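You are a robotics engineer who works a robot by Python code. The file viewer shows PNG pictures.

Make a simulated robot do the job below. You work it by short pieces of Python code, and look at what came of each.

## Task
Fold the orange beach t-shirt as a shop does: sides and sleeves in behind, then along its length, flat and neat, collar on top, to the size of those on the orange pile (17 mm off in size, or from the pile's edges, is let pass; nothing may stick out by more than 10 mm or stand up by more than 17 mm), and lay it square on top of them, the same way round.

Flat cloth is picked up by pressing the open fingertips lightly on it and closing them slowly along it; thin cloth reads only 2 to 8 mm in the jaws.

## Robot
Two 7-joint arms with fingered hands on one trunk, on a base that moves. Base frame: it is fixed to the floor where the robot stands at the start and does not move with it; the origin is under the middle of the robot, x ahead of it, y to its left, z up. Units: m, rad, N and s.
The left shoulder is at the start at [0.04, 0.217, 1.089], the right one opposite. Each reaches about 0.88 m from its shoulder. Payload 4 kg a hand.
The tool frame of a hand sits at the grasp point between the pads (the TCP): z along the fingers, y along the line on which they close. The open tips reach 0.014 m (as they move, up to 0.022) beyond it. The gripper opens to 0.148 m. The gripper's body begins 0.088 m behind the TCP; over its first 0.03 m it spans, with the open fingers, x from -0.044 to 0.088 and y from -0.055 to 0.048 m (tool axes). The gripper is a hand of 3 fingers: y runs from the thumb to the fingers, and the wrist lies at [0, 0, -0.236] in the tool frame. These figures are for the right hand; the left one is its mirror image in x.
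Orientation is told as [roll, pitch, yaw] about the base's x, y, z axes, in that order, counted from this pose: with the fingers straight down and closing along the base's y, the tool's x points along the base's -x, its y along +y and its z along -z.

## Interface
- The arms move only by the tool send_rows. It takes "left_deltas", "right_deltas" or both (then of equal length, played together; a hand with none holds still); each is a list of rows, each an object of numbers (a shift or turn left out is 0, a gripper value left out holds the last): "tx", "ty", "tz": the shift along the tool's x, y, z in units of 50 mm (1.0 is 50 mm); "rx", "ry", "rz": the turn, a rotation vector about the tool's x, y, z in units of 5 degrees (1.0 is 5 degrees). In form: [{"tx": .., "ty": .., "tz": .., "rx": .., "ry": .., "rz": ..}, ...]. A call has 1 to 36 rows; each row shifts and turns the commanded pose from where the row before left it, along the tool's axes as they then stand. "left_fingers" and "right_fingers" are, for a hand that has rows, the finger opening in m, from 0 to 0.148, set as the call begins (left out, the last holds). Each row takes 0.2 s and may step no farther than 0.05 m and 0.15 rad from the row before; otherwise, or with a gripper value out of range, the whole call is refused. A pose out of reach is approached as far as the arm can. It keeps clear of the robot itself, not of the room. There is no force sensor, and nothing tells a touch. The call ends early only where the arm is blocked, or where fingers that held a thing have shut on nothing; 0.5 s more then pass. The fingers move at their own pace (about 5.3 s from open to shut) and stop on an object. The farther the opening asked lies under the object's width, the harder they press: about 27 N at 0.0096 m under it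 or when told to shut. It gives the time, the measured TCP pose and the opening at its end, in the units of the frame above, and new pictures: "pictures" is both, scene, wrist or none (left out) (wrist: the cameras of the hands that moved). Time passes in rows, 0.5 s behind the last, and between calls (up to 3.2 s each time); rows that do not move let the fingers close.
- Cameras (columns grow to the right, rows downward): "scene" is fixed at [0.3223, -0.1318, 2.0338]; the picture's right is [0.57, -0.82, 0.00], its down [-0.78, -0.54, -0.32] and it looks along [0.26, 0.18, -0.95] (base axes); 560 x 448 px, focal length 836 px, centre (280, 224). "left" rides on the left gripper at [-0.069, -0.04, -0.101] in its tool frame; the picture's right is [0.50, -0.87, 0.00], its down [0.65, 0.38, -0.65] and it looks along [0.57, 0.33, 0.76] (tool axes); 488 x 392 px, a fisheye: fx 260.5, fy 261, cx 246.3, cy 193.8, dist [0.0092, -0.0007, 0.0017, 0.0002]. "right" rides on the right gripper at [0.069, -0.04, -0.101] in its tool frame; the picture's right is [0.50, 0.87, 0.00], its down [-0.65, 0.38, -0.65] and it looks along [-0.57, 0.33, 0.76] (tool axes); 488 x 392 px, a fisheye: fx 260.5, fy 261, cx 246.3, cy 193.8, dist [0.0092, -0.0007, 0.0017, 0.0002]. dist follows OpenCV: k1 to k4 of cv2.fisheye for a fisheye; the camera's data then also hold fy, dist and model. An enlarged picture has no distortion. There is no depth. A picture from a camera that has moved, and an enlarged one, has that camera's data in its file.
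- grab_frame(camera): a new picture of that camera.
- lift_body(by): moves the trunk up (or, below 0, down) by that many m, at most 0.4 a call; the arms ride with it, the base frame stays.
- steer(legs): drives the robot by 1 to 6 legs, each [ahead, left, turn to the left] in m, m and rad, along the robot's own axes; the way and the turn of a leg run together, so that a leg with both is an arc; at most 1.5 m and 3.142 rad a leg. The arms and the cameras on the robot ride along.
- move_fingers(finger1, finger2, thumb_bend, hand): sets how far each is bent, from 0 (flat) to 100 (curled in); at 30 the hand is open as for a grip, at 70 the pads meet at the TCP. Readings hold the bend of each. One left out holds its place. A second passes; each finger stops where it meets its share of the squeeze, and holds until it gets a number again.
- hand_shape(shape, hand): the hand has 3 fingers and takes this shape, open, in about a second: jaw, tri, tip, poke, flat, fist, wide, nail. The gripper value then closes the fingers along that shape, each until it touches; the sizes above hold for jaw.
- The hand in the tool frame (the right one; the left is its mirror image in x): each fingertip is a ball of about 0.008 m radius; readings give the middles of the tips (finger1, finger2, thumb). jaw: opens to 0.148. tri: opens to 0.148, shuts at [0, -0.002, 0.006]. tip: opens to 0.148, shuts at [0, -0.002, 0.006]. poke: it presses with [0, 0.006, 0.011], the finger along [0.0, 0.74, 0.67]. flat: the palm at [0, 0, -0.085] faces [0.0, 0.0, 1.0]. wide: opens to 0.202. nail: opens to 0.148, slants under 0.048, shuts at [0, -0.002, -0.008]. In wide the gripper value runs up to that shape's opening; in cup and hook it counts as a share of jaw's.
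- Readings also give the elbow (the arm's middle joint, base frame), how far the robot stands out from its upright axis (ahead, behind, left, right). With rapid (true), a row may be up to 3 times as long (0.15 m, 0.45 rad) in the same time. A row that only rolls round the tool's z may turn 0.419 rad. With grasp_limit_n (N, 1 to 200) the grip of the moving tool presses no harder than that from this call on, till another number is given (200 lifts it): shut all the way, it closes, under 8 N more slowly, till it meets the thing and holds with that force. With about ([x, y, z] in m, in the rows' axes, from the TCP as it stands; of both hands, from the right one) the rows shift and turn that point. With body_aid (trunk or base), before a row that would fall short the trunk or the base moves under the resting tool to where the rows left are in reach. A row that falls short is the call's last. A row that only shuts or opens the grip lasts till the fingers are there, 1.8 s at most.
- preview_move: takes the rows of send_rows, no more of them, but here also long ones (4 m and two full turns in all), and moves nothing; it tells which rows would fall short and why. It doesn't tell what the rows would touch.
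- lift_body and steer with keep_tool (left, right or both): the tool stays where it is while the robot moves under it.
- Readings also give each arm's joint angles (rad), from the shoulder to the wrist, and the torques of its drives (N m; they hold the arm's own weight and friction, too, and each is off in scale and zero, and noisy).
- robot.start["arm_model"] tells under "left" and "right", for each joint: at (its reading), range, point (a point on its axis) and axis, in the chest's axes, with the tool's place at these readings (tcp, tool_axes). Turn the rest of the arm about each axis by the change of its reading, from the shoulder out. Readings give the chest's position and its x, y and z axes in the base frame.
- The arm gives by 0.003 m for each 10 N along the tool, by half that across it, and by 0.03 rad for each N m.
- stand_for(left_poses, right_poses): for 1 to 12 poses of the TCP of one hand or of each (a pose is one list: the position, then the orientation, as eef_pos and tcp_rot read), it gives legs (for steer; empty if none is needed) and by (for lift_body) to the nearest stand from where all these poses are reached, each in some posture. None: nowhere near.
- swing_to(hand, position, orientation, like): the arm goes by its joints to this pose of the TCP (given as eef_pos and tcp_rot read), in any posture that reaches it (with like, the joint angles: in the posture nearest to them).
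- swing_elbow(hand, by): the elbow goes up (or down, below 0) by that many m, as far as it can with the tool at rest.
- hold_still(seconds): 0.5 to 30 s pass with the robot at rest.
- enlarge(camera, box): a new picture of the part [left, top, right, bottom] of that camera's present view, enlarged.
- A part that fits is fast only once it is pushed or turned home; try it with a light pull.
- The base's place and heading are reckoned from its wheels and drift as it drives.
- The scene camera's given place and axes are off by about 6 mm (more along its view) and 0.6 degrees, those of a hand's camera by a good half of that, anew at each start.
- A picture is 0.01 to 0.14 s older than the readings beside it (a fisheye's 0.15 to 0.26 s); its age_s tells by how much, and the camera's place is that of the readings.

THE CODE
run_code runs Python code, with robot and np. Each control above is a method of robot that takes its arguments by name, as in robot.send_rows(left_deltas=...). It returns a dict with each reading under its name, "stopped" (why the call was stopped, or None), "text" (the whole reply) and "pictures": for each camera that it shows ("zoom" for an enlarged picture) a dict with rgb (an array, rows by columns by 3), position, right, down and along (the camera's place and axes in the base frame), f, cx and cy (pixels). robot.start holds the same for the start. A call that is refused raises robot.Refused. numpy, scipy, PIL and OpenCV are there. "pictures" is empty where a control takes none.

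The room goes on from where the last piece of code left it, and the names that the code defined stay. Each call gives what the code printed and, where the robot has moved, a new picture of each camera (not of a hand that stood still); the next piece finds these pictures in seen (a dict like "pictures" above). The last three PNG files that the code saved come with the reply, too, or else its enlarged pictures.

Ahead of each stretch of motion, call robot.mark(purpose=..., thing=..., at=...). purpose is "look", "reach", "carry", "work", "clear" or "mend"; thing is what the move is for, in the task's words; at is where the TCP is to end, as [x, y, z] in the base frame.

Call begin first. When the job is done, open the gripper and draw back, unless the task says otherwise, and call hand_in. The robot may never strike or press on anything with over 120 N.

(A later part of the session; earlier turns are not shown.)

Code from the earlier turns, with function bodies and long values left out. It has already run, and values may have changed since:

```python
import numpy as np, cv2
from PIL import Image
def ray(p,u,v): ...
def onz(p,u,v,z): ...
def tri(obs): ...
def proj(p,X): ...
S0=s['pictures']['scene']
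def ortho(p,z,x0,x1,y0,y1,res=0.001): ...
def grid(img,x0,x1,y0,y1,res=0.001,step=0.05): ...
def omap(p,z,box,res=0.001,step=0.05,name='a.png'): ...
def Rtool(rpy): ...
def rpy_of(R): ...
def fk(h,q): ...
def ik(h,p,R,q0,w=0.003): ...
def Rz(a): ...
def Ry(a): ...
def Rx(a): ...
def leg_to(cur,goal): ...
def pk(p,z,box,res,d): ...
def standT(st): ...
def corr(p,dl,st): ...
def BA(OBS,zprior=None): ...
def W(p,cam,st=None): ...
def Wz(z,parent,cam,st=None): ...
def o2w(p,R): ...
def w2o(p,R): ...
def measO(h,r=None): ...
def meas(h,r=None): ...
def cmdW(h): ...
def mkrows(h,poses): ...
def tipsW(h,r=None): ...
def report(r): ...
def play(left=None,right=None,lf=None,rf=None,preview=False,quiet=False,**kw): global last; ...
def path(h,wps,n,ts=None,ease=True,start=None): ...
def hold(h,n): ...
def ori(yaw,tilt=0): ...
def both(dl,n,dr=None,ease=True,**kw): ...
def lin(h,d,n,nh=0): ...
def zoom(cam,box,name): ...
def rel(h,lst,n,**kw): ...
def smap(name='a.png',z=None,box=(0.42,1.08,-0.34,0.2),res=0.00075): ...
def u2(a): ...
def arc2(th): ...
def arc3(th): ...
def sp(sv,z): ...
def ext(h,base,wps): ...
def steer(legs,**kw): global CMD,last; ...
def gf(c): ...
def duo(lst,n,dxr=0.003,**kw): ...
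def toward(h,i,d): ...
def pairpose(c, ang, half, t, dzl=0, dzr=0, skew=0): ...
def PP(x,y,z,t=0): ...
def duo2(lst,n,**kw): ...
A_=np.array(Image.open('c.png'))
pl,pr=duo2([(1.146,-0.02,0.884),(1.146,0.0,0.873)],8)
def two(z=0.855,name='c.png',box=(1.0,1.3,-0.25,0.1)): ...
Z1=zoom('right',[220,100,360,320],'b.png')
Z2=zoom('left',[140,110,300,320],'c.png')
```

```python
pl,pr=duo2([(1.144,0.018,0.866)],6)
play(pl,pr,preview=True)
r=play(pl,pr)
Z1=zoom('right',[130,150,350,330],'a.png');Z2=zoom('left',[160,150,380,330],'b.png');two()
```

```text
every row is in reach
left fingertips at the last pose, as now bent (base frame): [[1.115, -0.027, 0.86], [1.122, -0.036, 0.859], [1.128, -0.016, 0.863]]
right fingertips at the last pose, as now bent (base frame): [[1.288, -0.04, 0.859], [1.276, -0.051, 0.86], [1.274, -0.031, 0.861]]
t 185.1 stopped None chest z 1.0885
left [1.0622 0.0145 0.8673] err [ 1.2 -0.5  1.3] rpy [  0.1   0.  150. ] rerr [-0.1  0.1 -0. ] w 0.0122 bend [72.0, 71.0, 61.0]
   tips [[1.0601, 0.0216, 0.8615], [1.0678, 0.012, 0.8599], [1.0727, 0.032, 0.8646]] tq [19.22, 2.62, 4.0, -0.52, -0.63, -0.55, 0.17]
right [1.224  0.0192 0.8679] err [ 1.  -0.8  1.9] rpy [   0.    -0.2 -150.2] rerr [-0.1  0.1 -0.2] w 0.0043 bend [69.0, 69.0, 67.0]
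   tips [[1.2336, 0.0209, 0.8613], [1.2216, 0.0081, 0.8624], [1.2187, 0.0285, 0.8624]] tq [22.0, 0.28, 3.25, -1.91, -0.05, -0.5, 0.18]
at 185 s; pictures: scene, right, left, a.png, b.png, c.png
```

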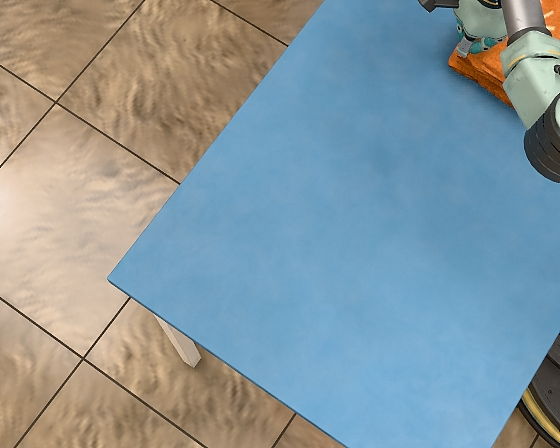

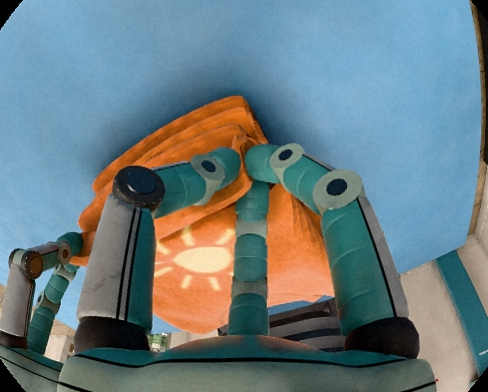

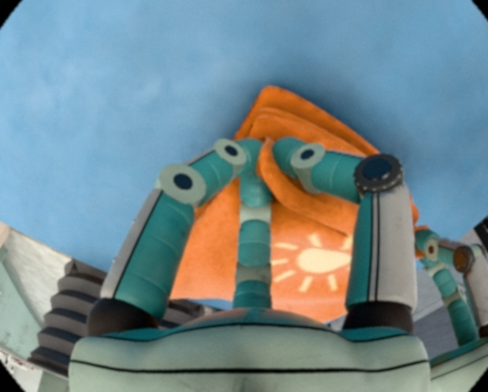

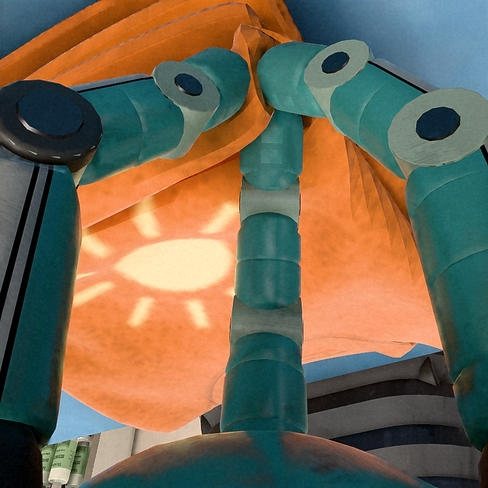

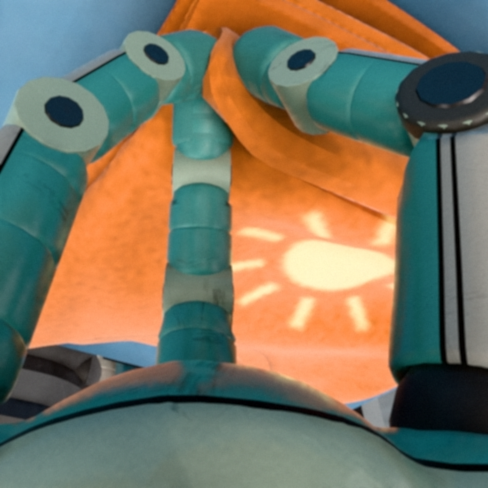

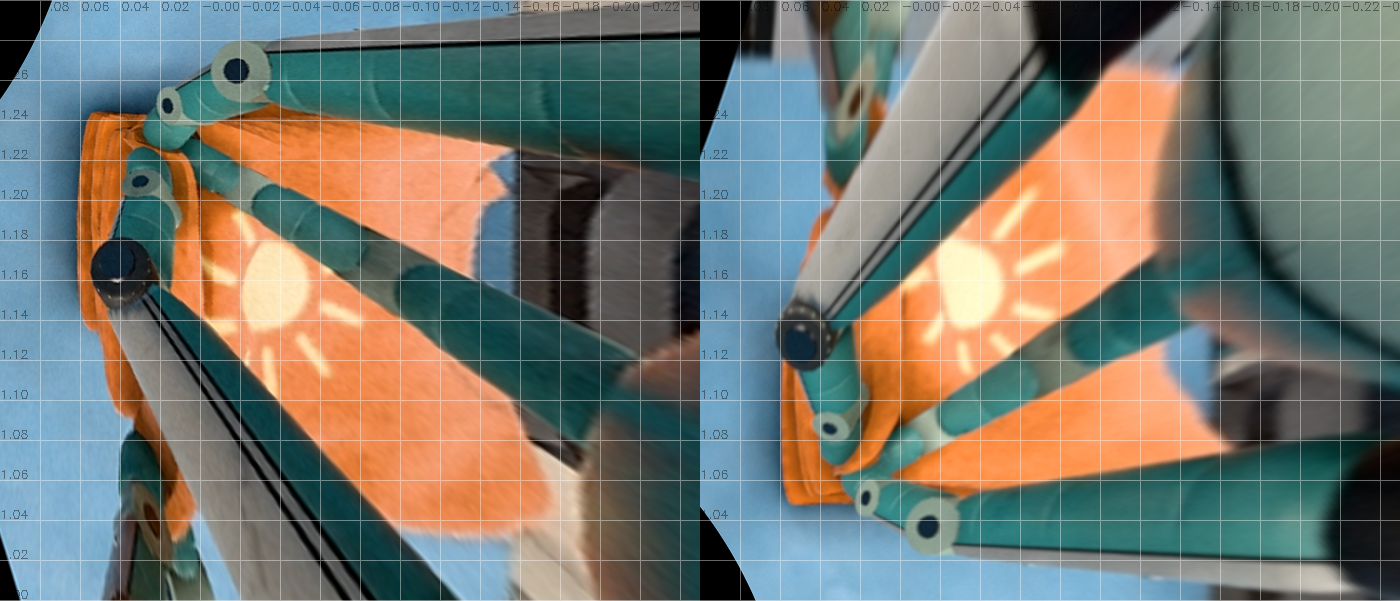

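```python
robot.mark(purpose='clear',thing='folded orange beach t-shirt',at=list(w2o([1.25,0.04,0.97],np.eye(3))[0]))
pl=path('left',[([1.058,0.034,0.871],ori(150,3)),([1.058,0.062,0.873],ori(150,7)),([1.055,0.07,0.90],ori(150,12)),([1.02,0.04,0.97],ori(150,8))],20,ts=[0.3,0.55,0.7,1],ease=False)
pr=path('right',[([1.228,0.038,0.872],ori(210,3)),([1.228,0.064,0.874],ori(210,7)),([1.23,0.07,0.90],ori(210,12)),([1.25,0.04,0.97],ori(210,8))],20,ts=[0.3,0.55,0.7,1],ease=False)
play(pl,pr,preview=True)
r=play(pl,pr,0.06,0.06)
Rd=gf('right');Ld=gf('left')
Z1=zoom('right',[60,60,320,320],'a.png');Z3=zoom('scene',[420,0,560,140],'b.png');two()
```

```text
every row is in reach
left fingertips at the last pose, as now bent (base frame): [[1.076, 0.002, 0.965], [1.083, -0.007, 0.963], [1.089, 0.012, 0.97]]
right fingertips at the last pose, as now bent (base frame): [[1.317, -0.021, 0.963], [1.304, -0.033, 0.963], [1.302, -0.013, 0.966]]
t 189.7 stopped None chest z 1.0882
left [1.0207 0.0408 0.9703] err [0.7 0.8 0.3] rpy [ -7.1  -4.  150.1] rerr [ 0.2 -0.1 -0.2] w 0.0608 bend [54.0, 54.0, 54.0]
   tips [[0.9829, 0.042, 0.9645], [1.0394, 0.01, 0.9598], [1.0405, 0.0742, 0.9689]] tq [20.15, 1.45, 5.19, -0.3, -0.14, -0.26, 0.12]
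right [1.2513 0.0397 0.9702] err [ 1.3 -0.3  0.2] rpy [  -7.1    3.9 -150.1] rerr [0.1 0.2 0.1] w 0.061 bend [54.0, 54.0, 53.0]
   tips [[1.2894, 0.0396, 0.9644], [1.2327, 0.0076, 0.9598], [1.2318, 0.0728, 0.9691]] tq [23.78, -1.69, 4.49, -1.83, 0.36, -0.08, 0.18]
at 190 s; pictures: scene, right, left, a.png, b.png, c.png
```

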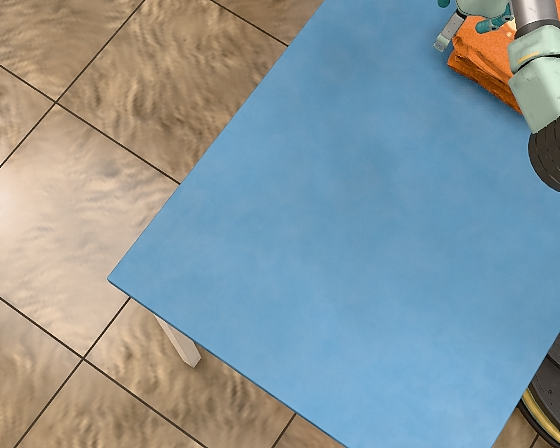

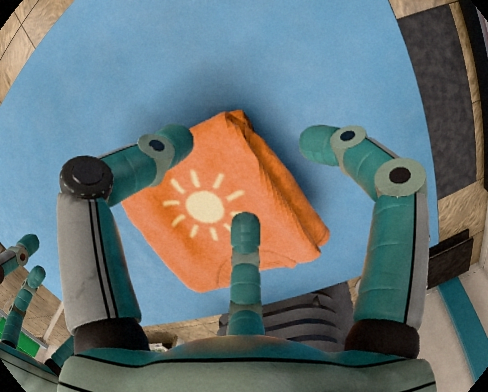

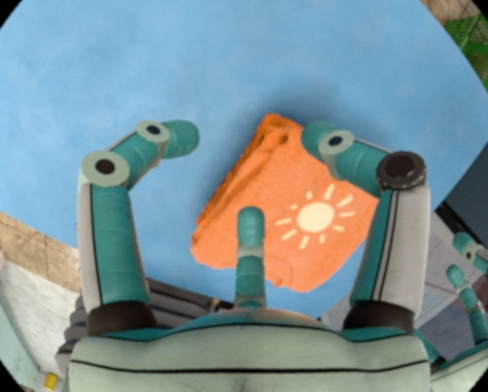

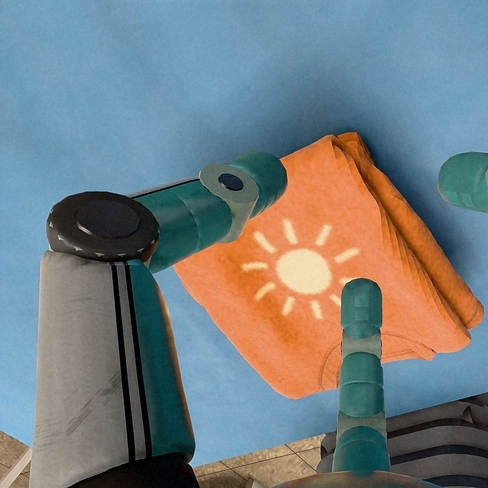

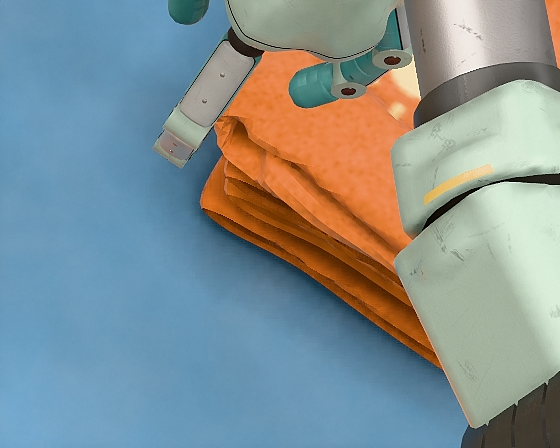

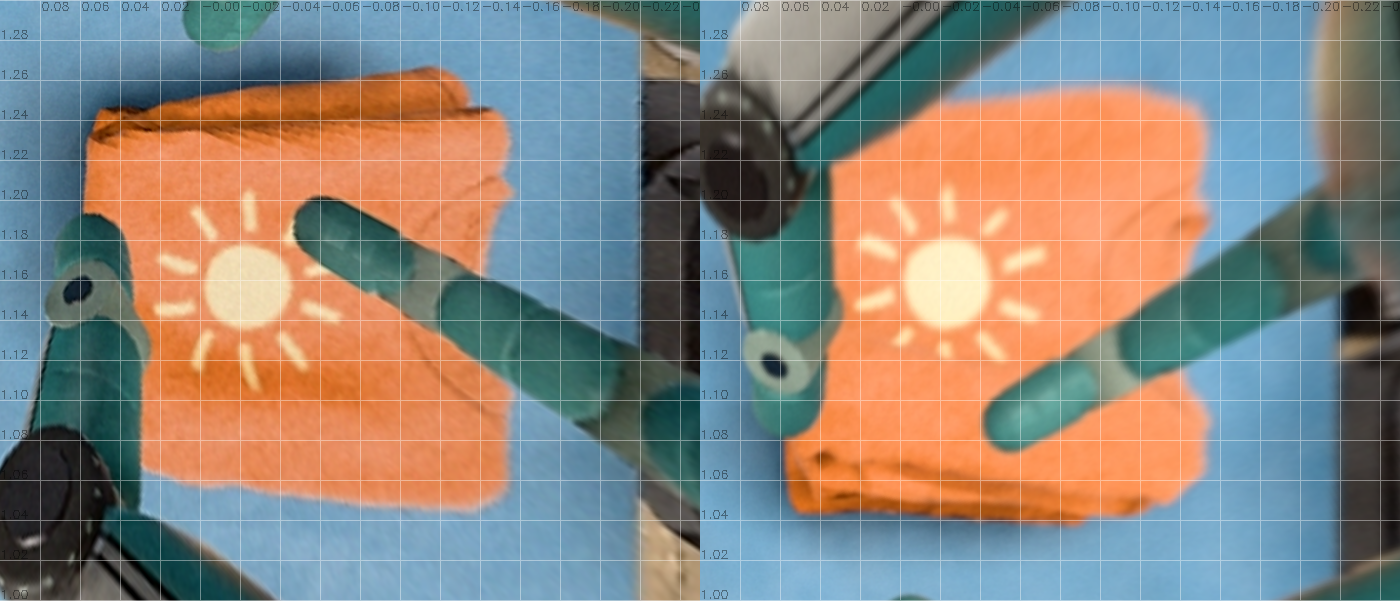

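```python
Z1=zoom('right',[170,95,350,300],'a.png');Z2=zoom('left',[180,100,390,310],'b.png');Z4=zoom('right',[250,180,350,280],'c.png')
wr,wl=W(Rd,'right'),W(Ld,'left')
print('sun',tri([(wr,204.5,206),(wl,315.5,217)]))
print(wr['position'],wl['position'])
```

```text
sun (array([ 1.158 , -0.0223,  0.8555]), [0.0004, 0.0004])
[1.2919 0.0928 1.0779] [0.9825 0.0929 1.0791]
at 190 s; pictures: a.png, b.png, c.png
```

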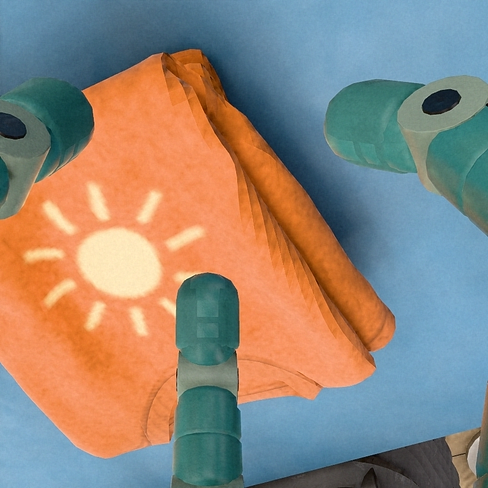

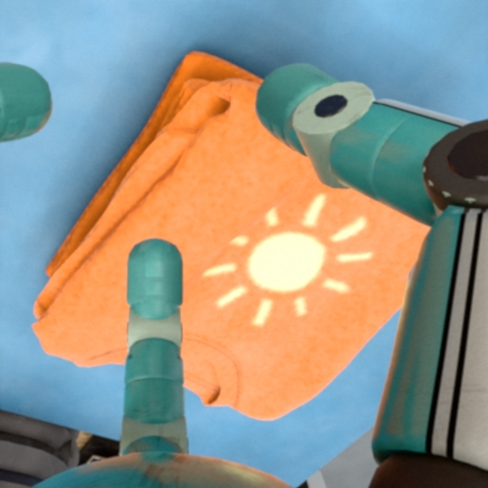

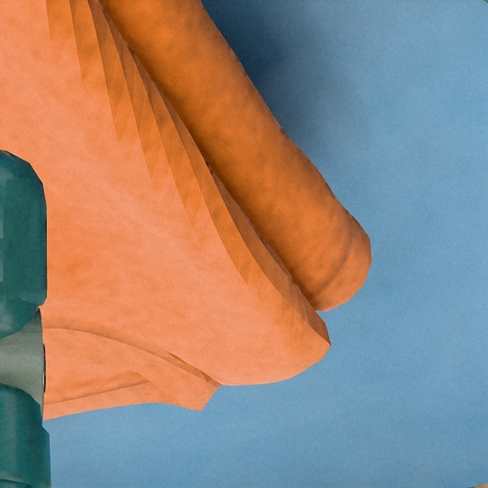

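```python
robot.mark(purpose='look',thing='folded orange beach t-shirt on the pile',at=list(w2o([1.22,-0.14,0.98],np.eye(3))[0]))
pl=path('left',[([0.99,-0.19,0.97],ori(240))],15);pr=path('right',[([1.225,-0.14,0.98],ori(120))],15)
play(pl,pr,preview=True)
r=play(pl,pr,0.11,0.12)
Re=gf('right');Le=gf('left')
Z1=zoom('right',[110,40,380,310],'a.png');Z2=zoom('left',[120,100,380,360],'b.png');two()
```

```text
every row is in reach
left fingertips at the last pose, as now bent (base frame): [[1.028, -0.271, 0.964], [1.064, -0.216, 0.964], [0.999, -0.211, 0.964]]
right fingertips at the last pose, as now bent (base frame): [[1.265, -0.24, 0.974], [1.237, -0.18, 0.974], [1.303, -0.185, 0.974]]
t 193.4 stopped None chest z 1.0885
left [ 0.9903 -0.1895  0.9705] err [0.3 0.5 0.5] rpy [  -0.1   -0.2 -119.8] rerr [-0.1  0.2  0.2] w 0.1069 bend [40.0, 41.0, 42.0]
   tips [[0.9906, -0.2518, 0.9652], [1.0438, -0.1589, 0.9644], [0.9351, -0.1585, 0.9646]] tq [16.02, 1.0, 6.29, -0.3, 0.01, -0.21, 0.2]
right [ 1.2265 -0.1406  0.9802] err [ 1.5 -0.6  0.2] rpy [  0.2   0.  120.2] rerr [-0.1  0.1  0.2] w 0.1193 bend [38.0, 38.0, 38.0]
   tips [[1.2266, -0.209, 0.9744], [1.167, -0.1062, 0.9742], [1.2851, -0.1064, 0.9738]] tq [18.78, -0.58, 4.41, -1.74, 0.41, 0.0, 0.17]
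at 193 s; pictures: scene, right, left, a.png, b.png, c.png
```

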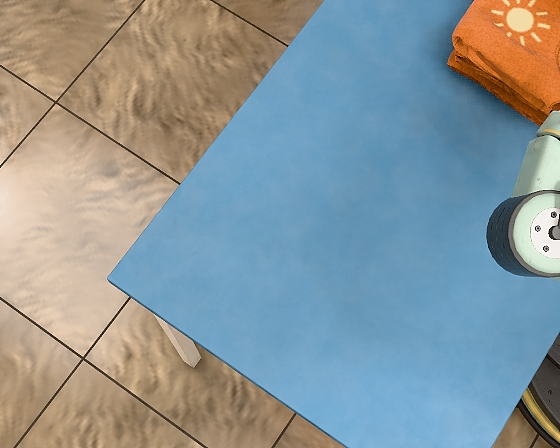

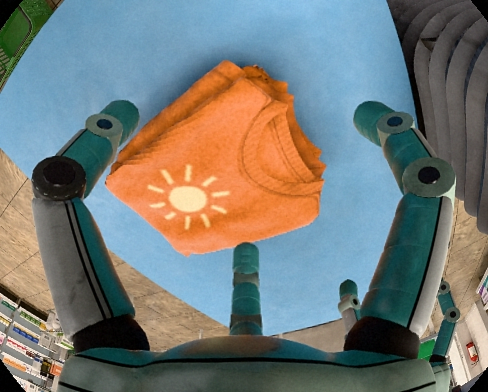

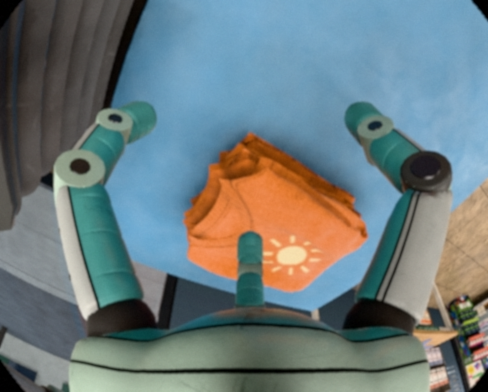

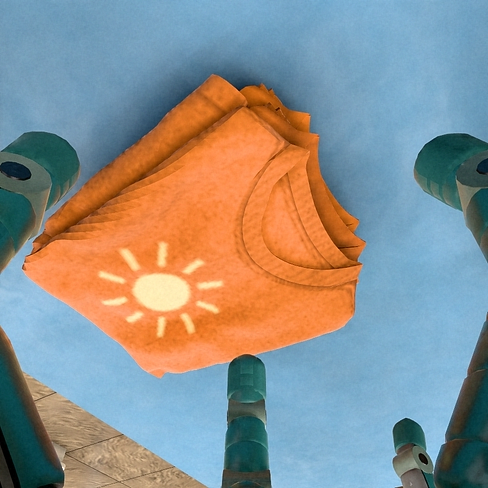

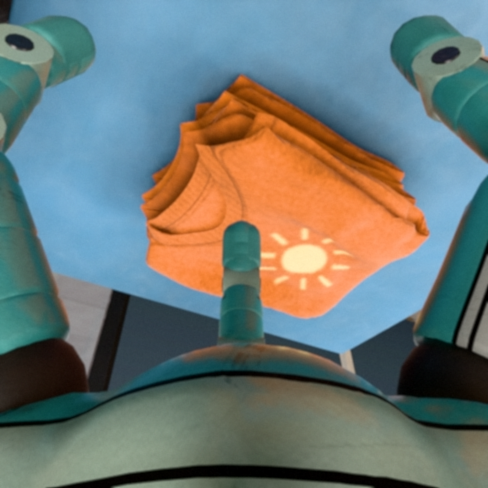

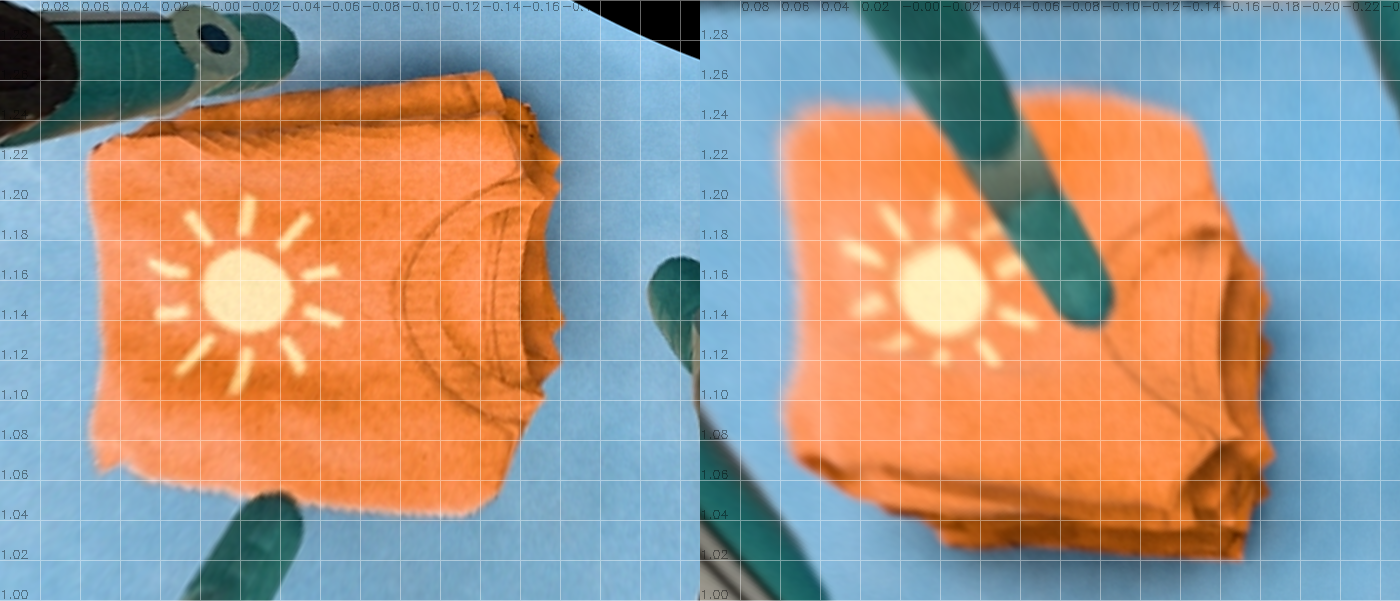

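```python
from scipy.ndimage import gaussian_filter as gfilt
def feat(p,s1=0.8,s2=4):
    g=p['rgb'].astype(np.float32);g=np.log(g[...,0]*0.3+g[...,1]*0.7+10);return g
def sweep(views,box,zs,res=0.001,win=6):
    x0,x1,y0,y1=box;xs=np.arange(x1,x0,-res);ys=np.arange(y1,y0,-res);X,Y=np.meshgrid(xs,ys,indexing='ij')
    F=[feat(v) for v in views];O=[((v['rgb'][...,0].astype(int)-v['rgb'][...,2])>50).astype(np.float32) for v in views];sc=[]
    for z in zs:
        G=np.stack([X,Y,np.full_like(X,z)],-1);I=[];M=[]
        for v,f,o in zip(views,F,O):
            uv=proj(v,G).astype(np.float32);a=cv2.remap(f,uv[...,0],uv[...,1],cv2.INTER_LINEAR);m=cv2.remap(o,uv[...,0],uv[...,1],cv2.INTER_LINEAR)>0.99
            m=m.astype(np.float32);lo=gfilt(a*m,4)/(gfilt(m,4)+1e-3);a=gfilt((a-lo)*m,0.9);a=a/np.sqrt(gfilt(a*a,3)+1e-5);I.append(a*m);M.append(m)
        s_=0;n=0
        for i in range(len(I)):
            for j in range(i):
                s_=s_+gfilt(I[i]*I[j],win);n=n+gfilt(M[i]*M[j],win)
        sc.append(s_/(n+0.3))
    sc=np.array(sc);return zs[sc.argmax(0)],sc.max(0)
ZS=Wz(robot.enlarge(camera='scene',box=[430,0,560,130])['pictures']['zoom'],S0,'scene')
Image.fromarray(ZS['rgb']).save('b.png')
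bx=(1.02,1.29,-0.21,0.08)
Hm,Cf=sweep([W(Rd,'right'),W(Re,'right'),W(Ld,'left'),W(Le,'left'),ZS],bx,np.arange(0.825,0.895,0.001))
def showH(Hm,Cf,bx,name,thr=0.12):
    im=cv2.applyColorMap(np.uint8(np.clip((Hm-0.83)/0.06,0,1)*255),cv2.COLORMAP_JET)[...,::-1].copy();im[Cf<thr]=0
    im=cv2.resize(im,None,fx=3,fy=3,interpolation=cv2.INTER_NEAREST)
    for i in range(10,Hm.shape[0],20):
        for j in range(10,Hm.shape[1],20):
            if Cf[i,j]>=thr: cv2.putText(im,'%d'%round((Hm[i,j]-0.8)*1000),(j*3-10,i*3+4),0,0.45,(0,0,0),1)
    g=grid(im,*bx,0.001/3,0.02);Image.fromarray(cv2.addWeighted(im,.7,g,.3,0)).save(name)
showH(Hm,Cf,bx,'a.png')
Z1=zoom('right',[200,45,340,185],'c.png')
```

```text
at 193 s; pictures: b.png, a.png, c.png
```

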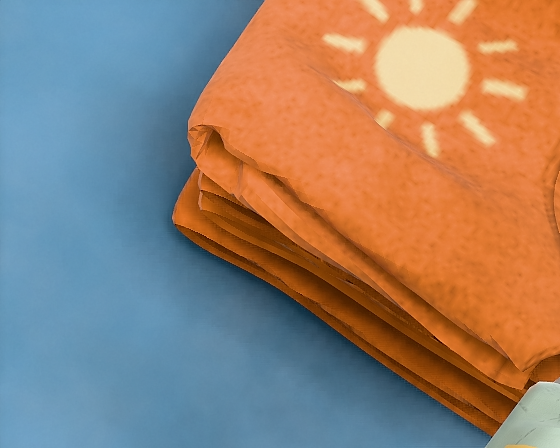

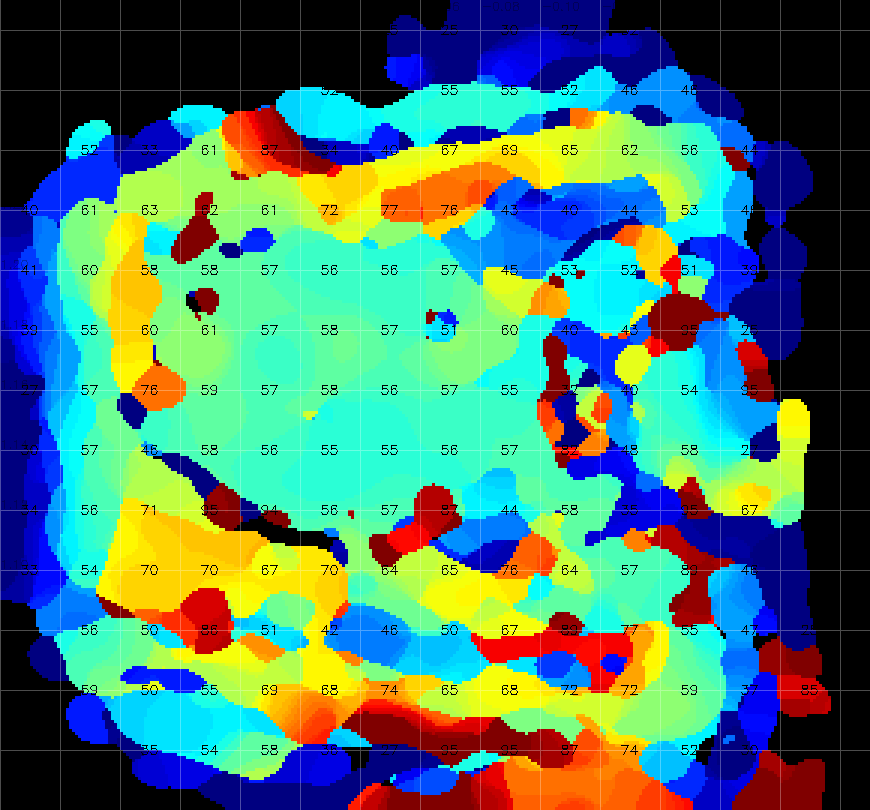

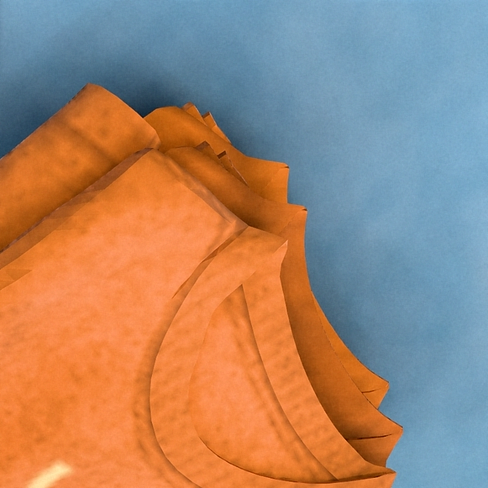

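```python
wRd,wRe,wLd,wLe=W(Rd,'right'),W(Re,'right'),W(Ld,'left'),W(Le,'left')
print('R shoulder',tri([(wRd,321,251),(wRe,243.5,79.5)]))
print('R hem',tri([(wRd,329,236),(wRe,226,61)]))
print('R tip',tri([(wRd,294,267),(wRe,286,105)]))
print('L shoulder',tri([(wRe,319,214),(wLe,259,168),(wLd,193,253)]))
print('L tip',tri([(wRe,324,181),(wLe,221,178)]))
Z2=zoom('left',[200,120,310,220],'a.png');Z1=zoom('right',[260,130,350,240],'b.png')
omap(wRe,0.858,(1.0,1.3,-0.22,0.08),0.0004,0.02,'c.png');
```

```text
R shoulder (array([ 1.2435, -0.1481,  0.8517]), [0.0031, 0.0031])
R hem (array([ 1.2612, -0.1413,  0.8374]), [0.0007, 0.0007])
R tip (array([ 1.199 , -0.17  ,  0.8432]), [0.0023, 0.0023])
L shoulder (array([ 1.0528, -0.1441,  0.8531]), [0.0055, 0.0037, 0.0037])
L tip (array([ 1.0895, -0.1687,  0.8438]), [0.0028, 0.0028])
at 193 s; pictures: a.png, b.png, c.png
```

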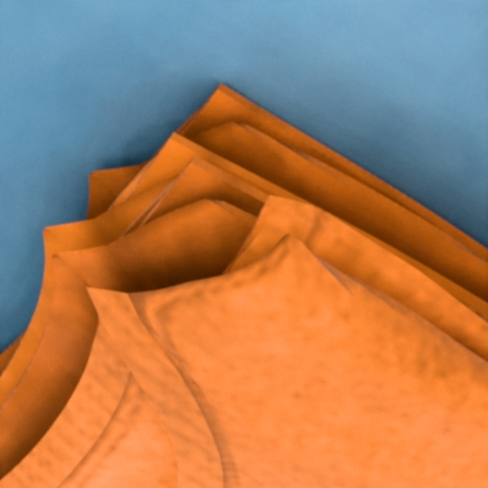

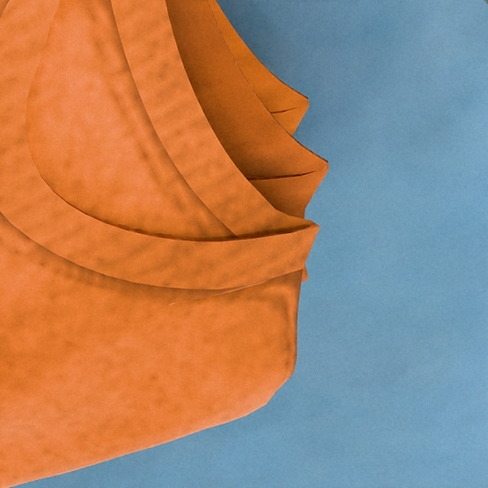

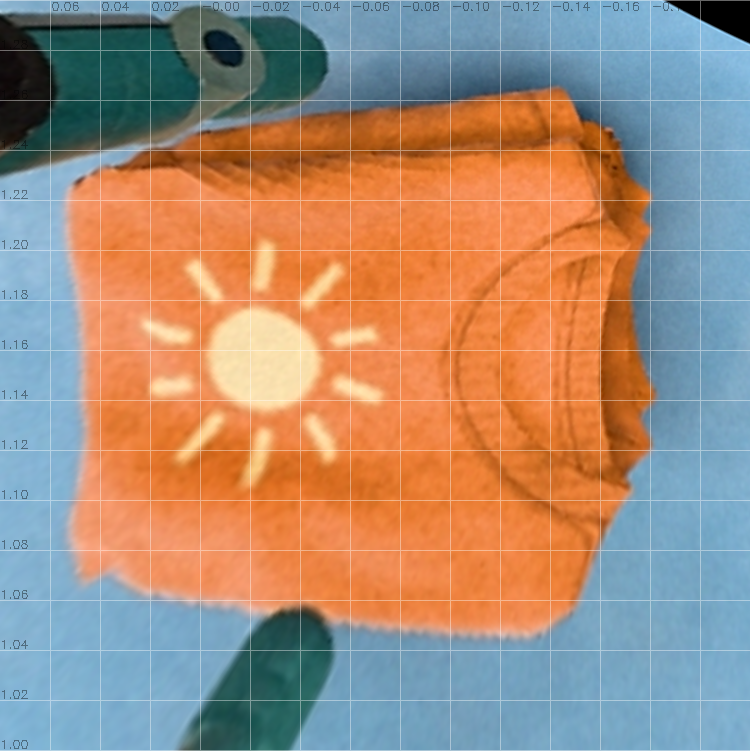

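```python
def tipsT(h,w):
    r_=0.008+w/2;sg=1 if h=='right' else -1
    return np.array([[sg*r_*0.866,r_*0.5,0.006],[-sg*r_*0.866,r_*0.5,0.006],[0,-r_,0.006]])
RgL=Ry(3)@ori(150,-2.5);RgR=Ry(-3)@ori(210,-2.5)
w=0.036
gL=np.array([1.072,-0.126,0.853])-RgL@tipsT('left',w)[2];gR=np.array([1.222,-0.129,0.853])-RgR@tipsT('right',w)[2]
print(tipsT('left',w)@RgL.T+gL,tipsT('right',w)@RgR.T+gR)
pl=path('left',[([1.03,-0.16,0.92],ori(180)),(gL+[0,0,0.025],RgL)],18,ts=[0.6,1]);pr=path('right',[([1.235,-0.148,0.92],ori(180)),(gR+[0,0,0.025],RgR)],18,ts=[0.6,1])
play(pl,pr,preview=True)
robot.mark(purpose='mend',thing='folded orange beach t-shirt',at=list(w2o(gR,np.eye(3))[0]))
r=play(pl,pr,w,w,quiet=True)
r=play(path('left',[(gL,RgL)],5),path('right',[(gR,RgR)],5))
Z1=zoom('right',[130,70,360,300],'a.png');Z2=zoom('left',[130,70,360,300],'b.png');zoom('scene',[480,60,560,140],'c.png');
```

```text
[[ 1.0331 -0.1485  0.856 ]
 [ 1.0721 -0.171   0.855 ]
 [ 1.072  -0.126   0.853 ]] [[ 1.2609 -0.1515  0.856 ]
 [ 1.2219 -0.174   0.855 ]
 [ 1.222  -0.129   0.853 ]]
every row is in reach
left fingertips at the last pose, as now bent (base frame): [[1.04, -0.192, 0.883], [1.13, -0.253, 0.881], [1.138, -0.145, 0.876]]
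right fingertips at the last pose, as now bent (base frame): [[1.345, -0.219, 0.883], [1.239, -0.27, 0.88], [1.248, -0.152, 0.875]]
t 199.3 stopped None chest z 1.0887
left [ 1.0604 -0.1477  0.8647] err [1.  0.6 4.1] rpy [  3.2  -1.4 150. ] rerr [ 0.4 -0.2 -0. ] w 0.0367 bend [60.0, 60.0, 60.0]
   tips [[1.0337, -0.147, 0.8589], [1.0734, -0.1704, 0.8585], [1.0728, -0.1267, 0.8583]] tq [13.79, 2.65, 3.87, 1.39, 0.14, 0.17, 0.2]
right [ 1.2353 -0.1508  0.8641] err [0.7 0.4 3.5] rpy [   3.4    1.2 -150. ] rerr [0.2 0.3 0. ] w 0.0367 bend [61.0, 60.0, 60.0]
   tips [[1.2618, -0.1508, 0.8596], [1.2223, -0.1737, 0.8585], [1.2235, -0.1291, 0.8576]] tq [13.88, 0.03, 2.58, 0.24, 0.6, 0.26, 0.24]
at 199 s; pictures: scene, right, left, a.png, b.png, c.png
```

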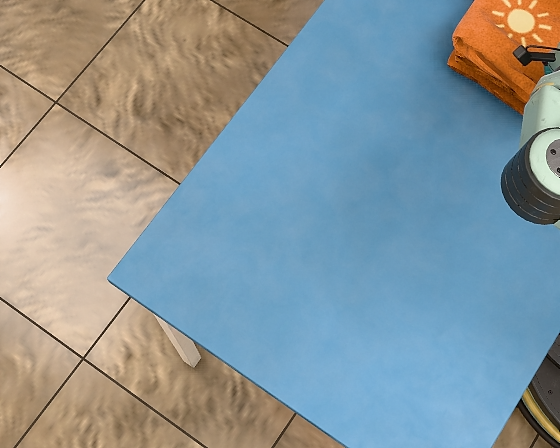

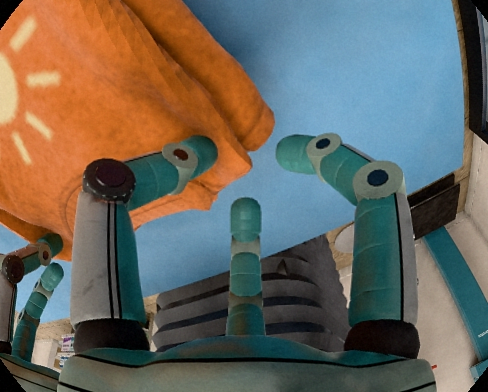

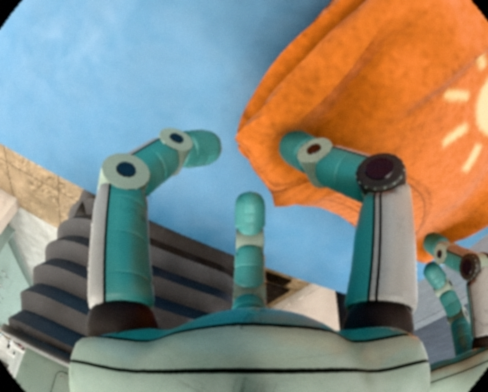

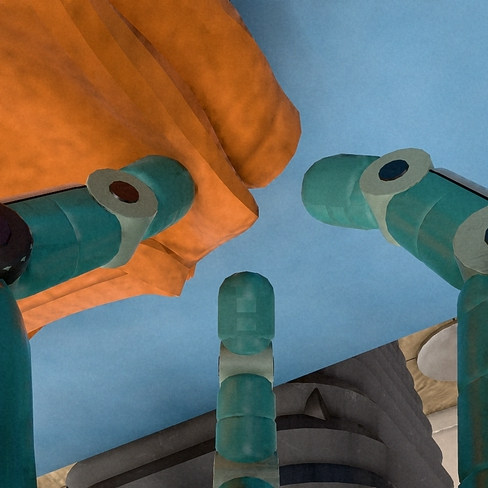

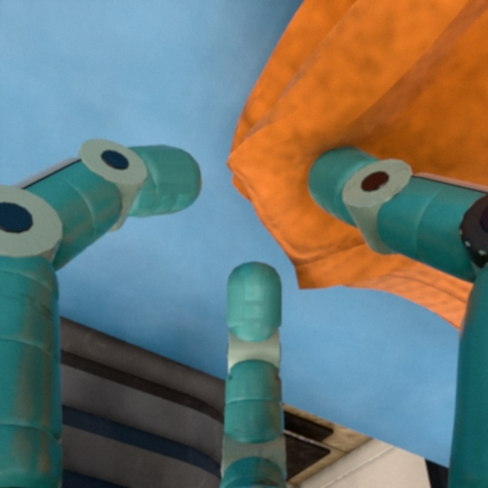

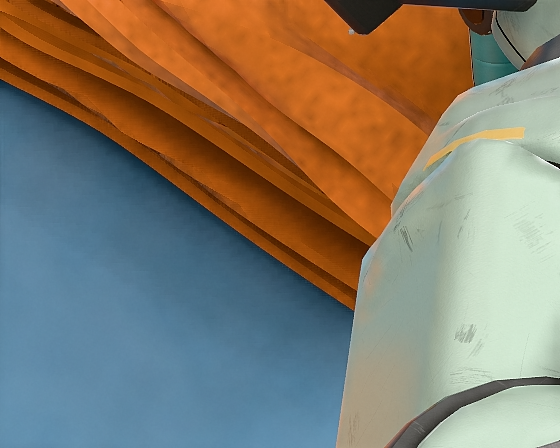

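```python
r=play(lin('left',toward('left',2,0.016)+[0,0,0.003],6,4),lin('right',toward('right',2,0.016)+[0,0,0.003],6,4),0.0,0.0,grasp_limit_n=16)
r=both(np.array([0,0.008,0.045]),7)
Z1=zoom('right',[60,40,360,340],'a.png');Z2=zoom('left',[130,40,430,340],'b.png');zoom('scene',[440,20,560,140],'c.png');
```

```text
t 201.5 stopped None chest z 1.0886
left [ 1.0681 -0.1345  0.8651] err [0.6 0.1 2.5] rpy [  3.4  -1.3 150. ] rerr [ 0.2 -0.2 -0. ] w 0.0 bend [70.0, 69.0, 70.0]
   tips [[1.0605, -0.1381, 0.8578], [1.069, -0.1427, 0.8583], [1.0717, -0.1277, 0.8572]] tq [15.12, 1.84, 6.06, 0.13, -0.08, -0.17, 0.13]
right [ 1.2278 -0.1374  0.8646] err [ 0.9 -0.2  2. ] rpy [   3.5    1.2 -150. ] rerr [0.1 0.2 0. ] w 0.0 bend [68.0, 68.0, 70.0]
   tips [[1.2388, -0.1393, 0.8584], [1.2235, -0.1458, 0.8569], [1.2243, -0.1305, 0.8582]] tq [16.09, -0.27, 2.98, -0.57, 0.34, 0.12, 0.2]
t 203.5 stopped None chest z 1.0885
left [ 1.0676 -0.1262  0.9083] err [0.  0.3 0.7] rpy [  3.6  -1.4 150. ] rerr [ 0.1 -0.  -0. ] w 0.0 bend [70.0, 69.0, 70.0]
   tips [[1.06, -0.1298, 0.901], [1.0684, -0.1344, 0.9015], [1.0712, -0.1194, 0.9004]] tq [17.47, 2.45, 6.76, -0.07, -0.03, -0.15, 0.09]
right [ 1.2284 -0.1295  0.9077] err [ 1.5 -0.2  0.1] rpy [   3.8    1.1 -150. ] rerr [-0.2  0.2  0. ] w 0.0 bend [69.0, 68.0, 70.0]
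   tips [[1.2376, -0.1317, 0.9014], [1.2241, -0.1379, 0.9001], [1.2249, -0.1226, 0.9013]] tq [20.52, -1.18, 4.83, -1.46, 0.4, 0.12, 0.2]
at 204 s; pictures: scene, right, left, a.png, b.png, c.png
```

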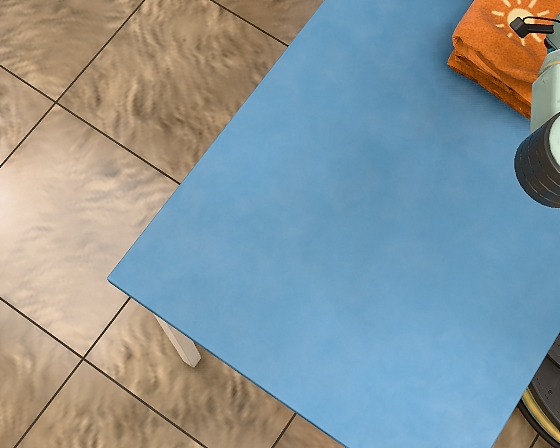

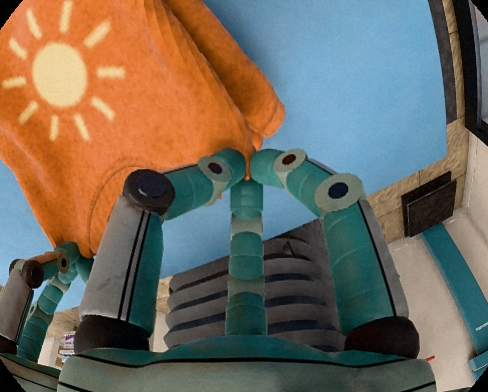

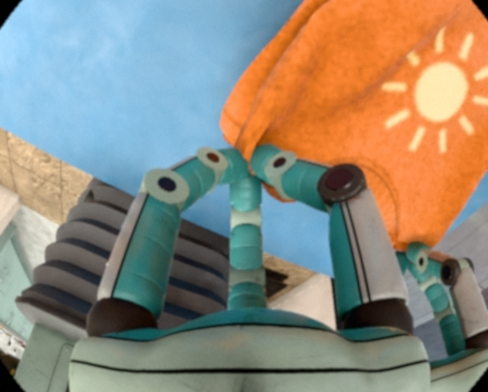

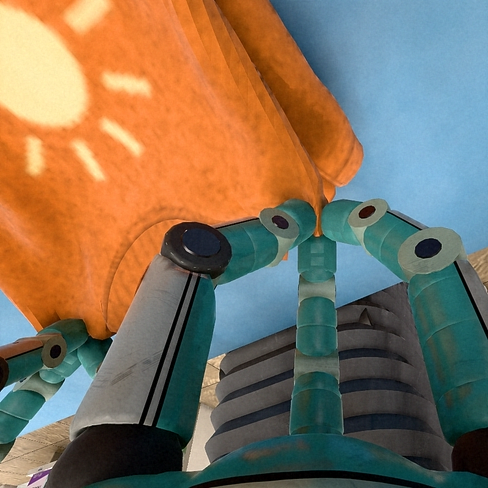

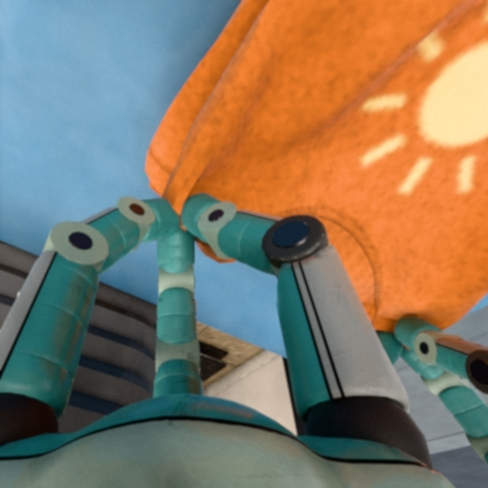

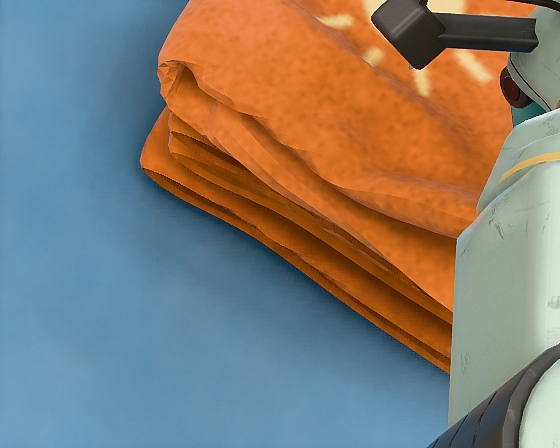

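```python
def duo3(lst,n,half=0.0805,**kw):
    return (path('left',[([x-half,y+0.0015,z],Rx(t)@ori(150)) for x,y,z,t in lst],n,**kw),path('right',[([x+half,y-0.0015,z],Rx(t)@ori(210)) for x,y,z,t in lst],n,**kw))
pl,pr=duo3([(1.147,-0.075,0.985,8),(1.147,-0.02,1.06,18),(1.147,-0.06,1.16,24),(1.145,-0.125,1.25,26),(1.135,-0.17,1.295,26)],26)
play(pl,pr,preview=True)
```

```text
every row is in reach
left fingertips at the last pose, as now bent (base frame): [[1.089, -0.215, 1.288], [1.098, -0.221, 1.286], [1.101, -0.208, 1.293]]
right fingertips at the last pose, as now bent (base frame): [[1.266, -0.231, 1.288], [1.252, -0.236, 1.284], [1.254, -0.223, 1.293]]
at 207 s; pictures: scene
```

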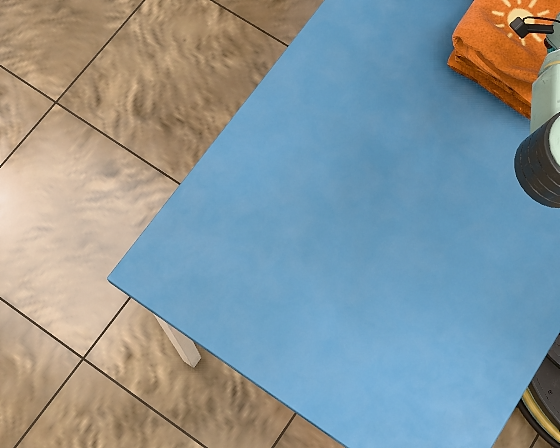

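```python
robot.mark(purpose='mend',thing='orange beach t-shirt',at=list(w2o([0.86,0.1,0.81],np.eye(3))[0]))
r=play(pl,pr,0.0,0.0,grasp_limit_n=26)
Z1=zoom('right',[40,0,360,320],'a.png');Z2=zoom('left',[130,0,450,320],'b.png')
```

```text
t 213.3 stopped None chest z 1.088
left [ 1.0547 -0.1683  1.2957] err [0.2 0.2 0.7] rpy [-22.7 -12.8 152.4] rerr [-0.1  0.2 -0.1] w 0.0 bend [70.0, 69.0, 70.0]
   tips [[1.0476, -0.1679, 1.2894], [1.0559, -0.1723, 1.2858], [1.0587, -0.16, 1.2936]] tq [10.73, 4.96, 3.49, -3.01, -0.54, -0.5, 0.11]
right [ 1.2172 -0.1715  1.2945] err [ 1.7 -0.  -0.5] rpy [ -22.5   12.5 -152.3] rerr [-0.4 -0.   0.2] w 0.0 bend [69.0, 69.0, 70.0]
   tips [[1.2261, -0.1703, 1.2875], [1.2128, -0.175, 1.2855], [1.2123, -0.1624, 1.2927]] tq [12.63, -3.67, 2.35, -4.6, 0.11, -0.4, 0.2]
at 214 s; pictures: scene, right, left, a.png, b.png
```

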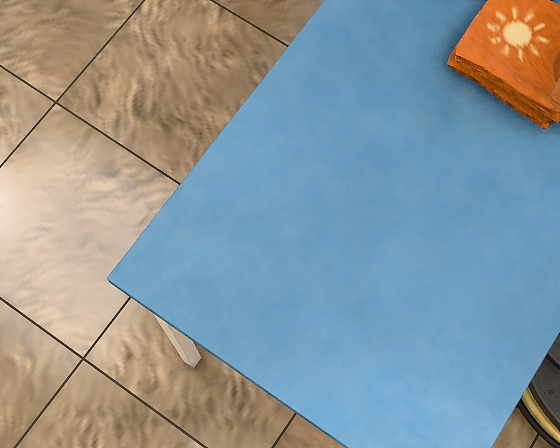

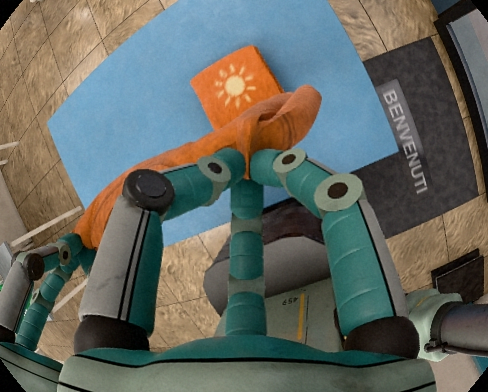

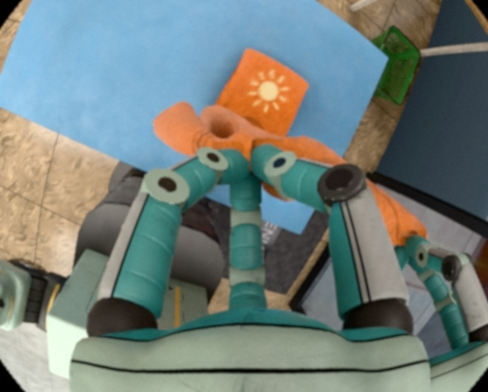

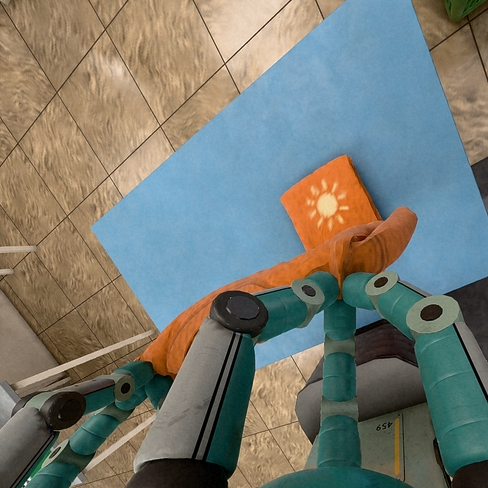

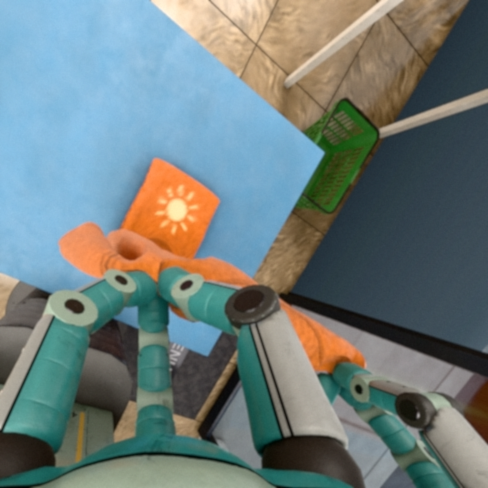

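```python
r=steer([[0.008,0.29,0.0]]);report(r)
Rf=gf('right');Lf=gf('left')
omap(W(Rf,'right'),0.777,(0.4,1.5,-0.4,0.35),0.0015,0.05,'a.png');omap(W(Lf,'left'),0.777,(0.4,1.5,-0.4,0.35),0.0015,0.05,'b.png');zoom('scene',[380,100,560,400],'c.png');
```

```text
stopped None base W [ 0.76   -0.5823  0.    ] 91.77345114784981
t 219.7 stopped None chest z 1.088
left [ 0.7616 -0.17    1.2956] err [0. 0. 0.] rpy [-22.7 -12.8 152.4] rerr [0. 0. 0.] w 0.0 bend [70.0, 69.0, 70.0]
   tips [[0.7545, -0.1696, 1.2893], [0.7628, -0.174, 1.2857], [0.7656, -0.1617, 1.2935]] tq [10.62, 3.76, 3.97, -2.82, -0.56, -0.52, 0.2]
right [ 0.9242 -0.1733  1.2946] err [0. 0. 0.] rpy [ -23.    12.3 -152.4] rerr [0. 0. 0.] w 0.0 bend [69.0, 69.0, 70.0]
   tips [[0.933, -0.1721, 1.2876], [0.9198, -0.1767, 1.2857], [0.9193, -0.1642, 1.2929]] tq [12.3, -3.25, 2.59, -4.09, 0.13, -0.43, 0.2]
at 220 s; pictures: scene, right, left, a.png, b.png, c.png
```

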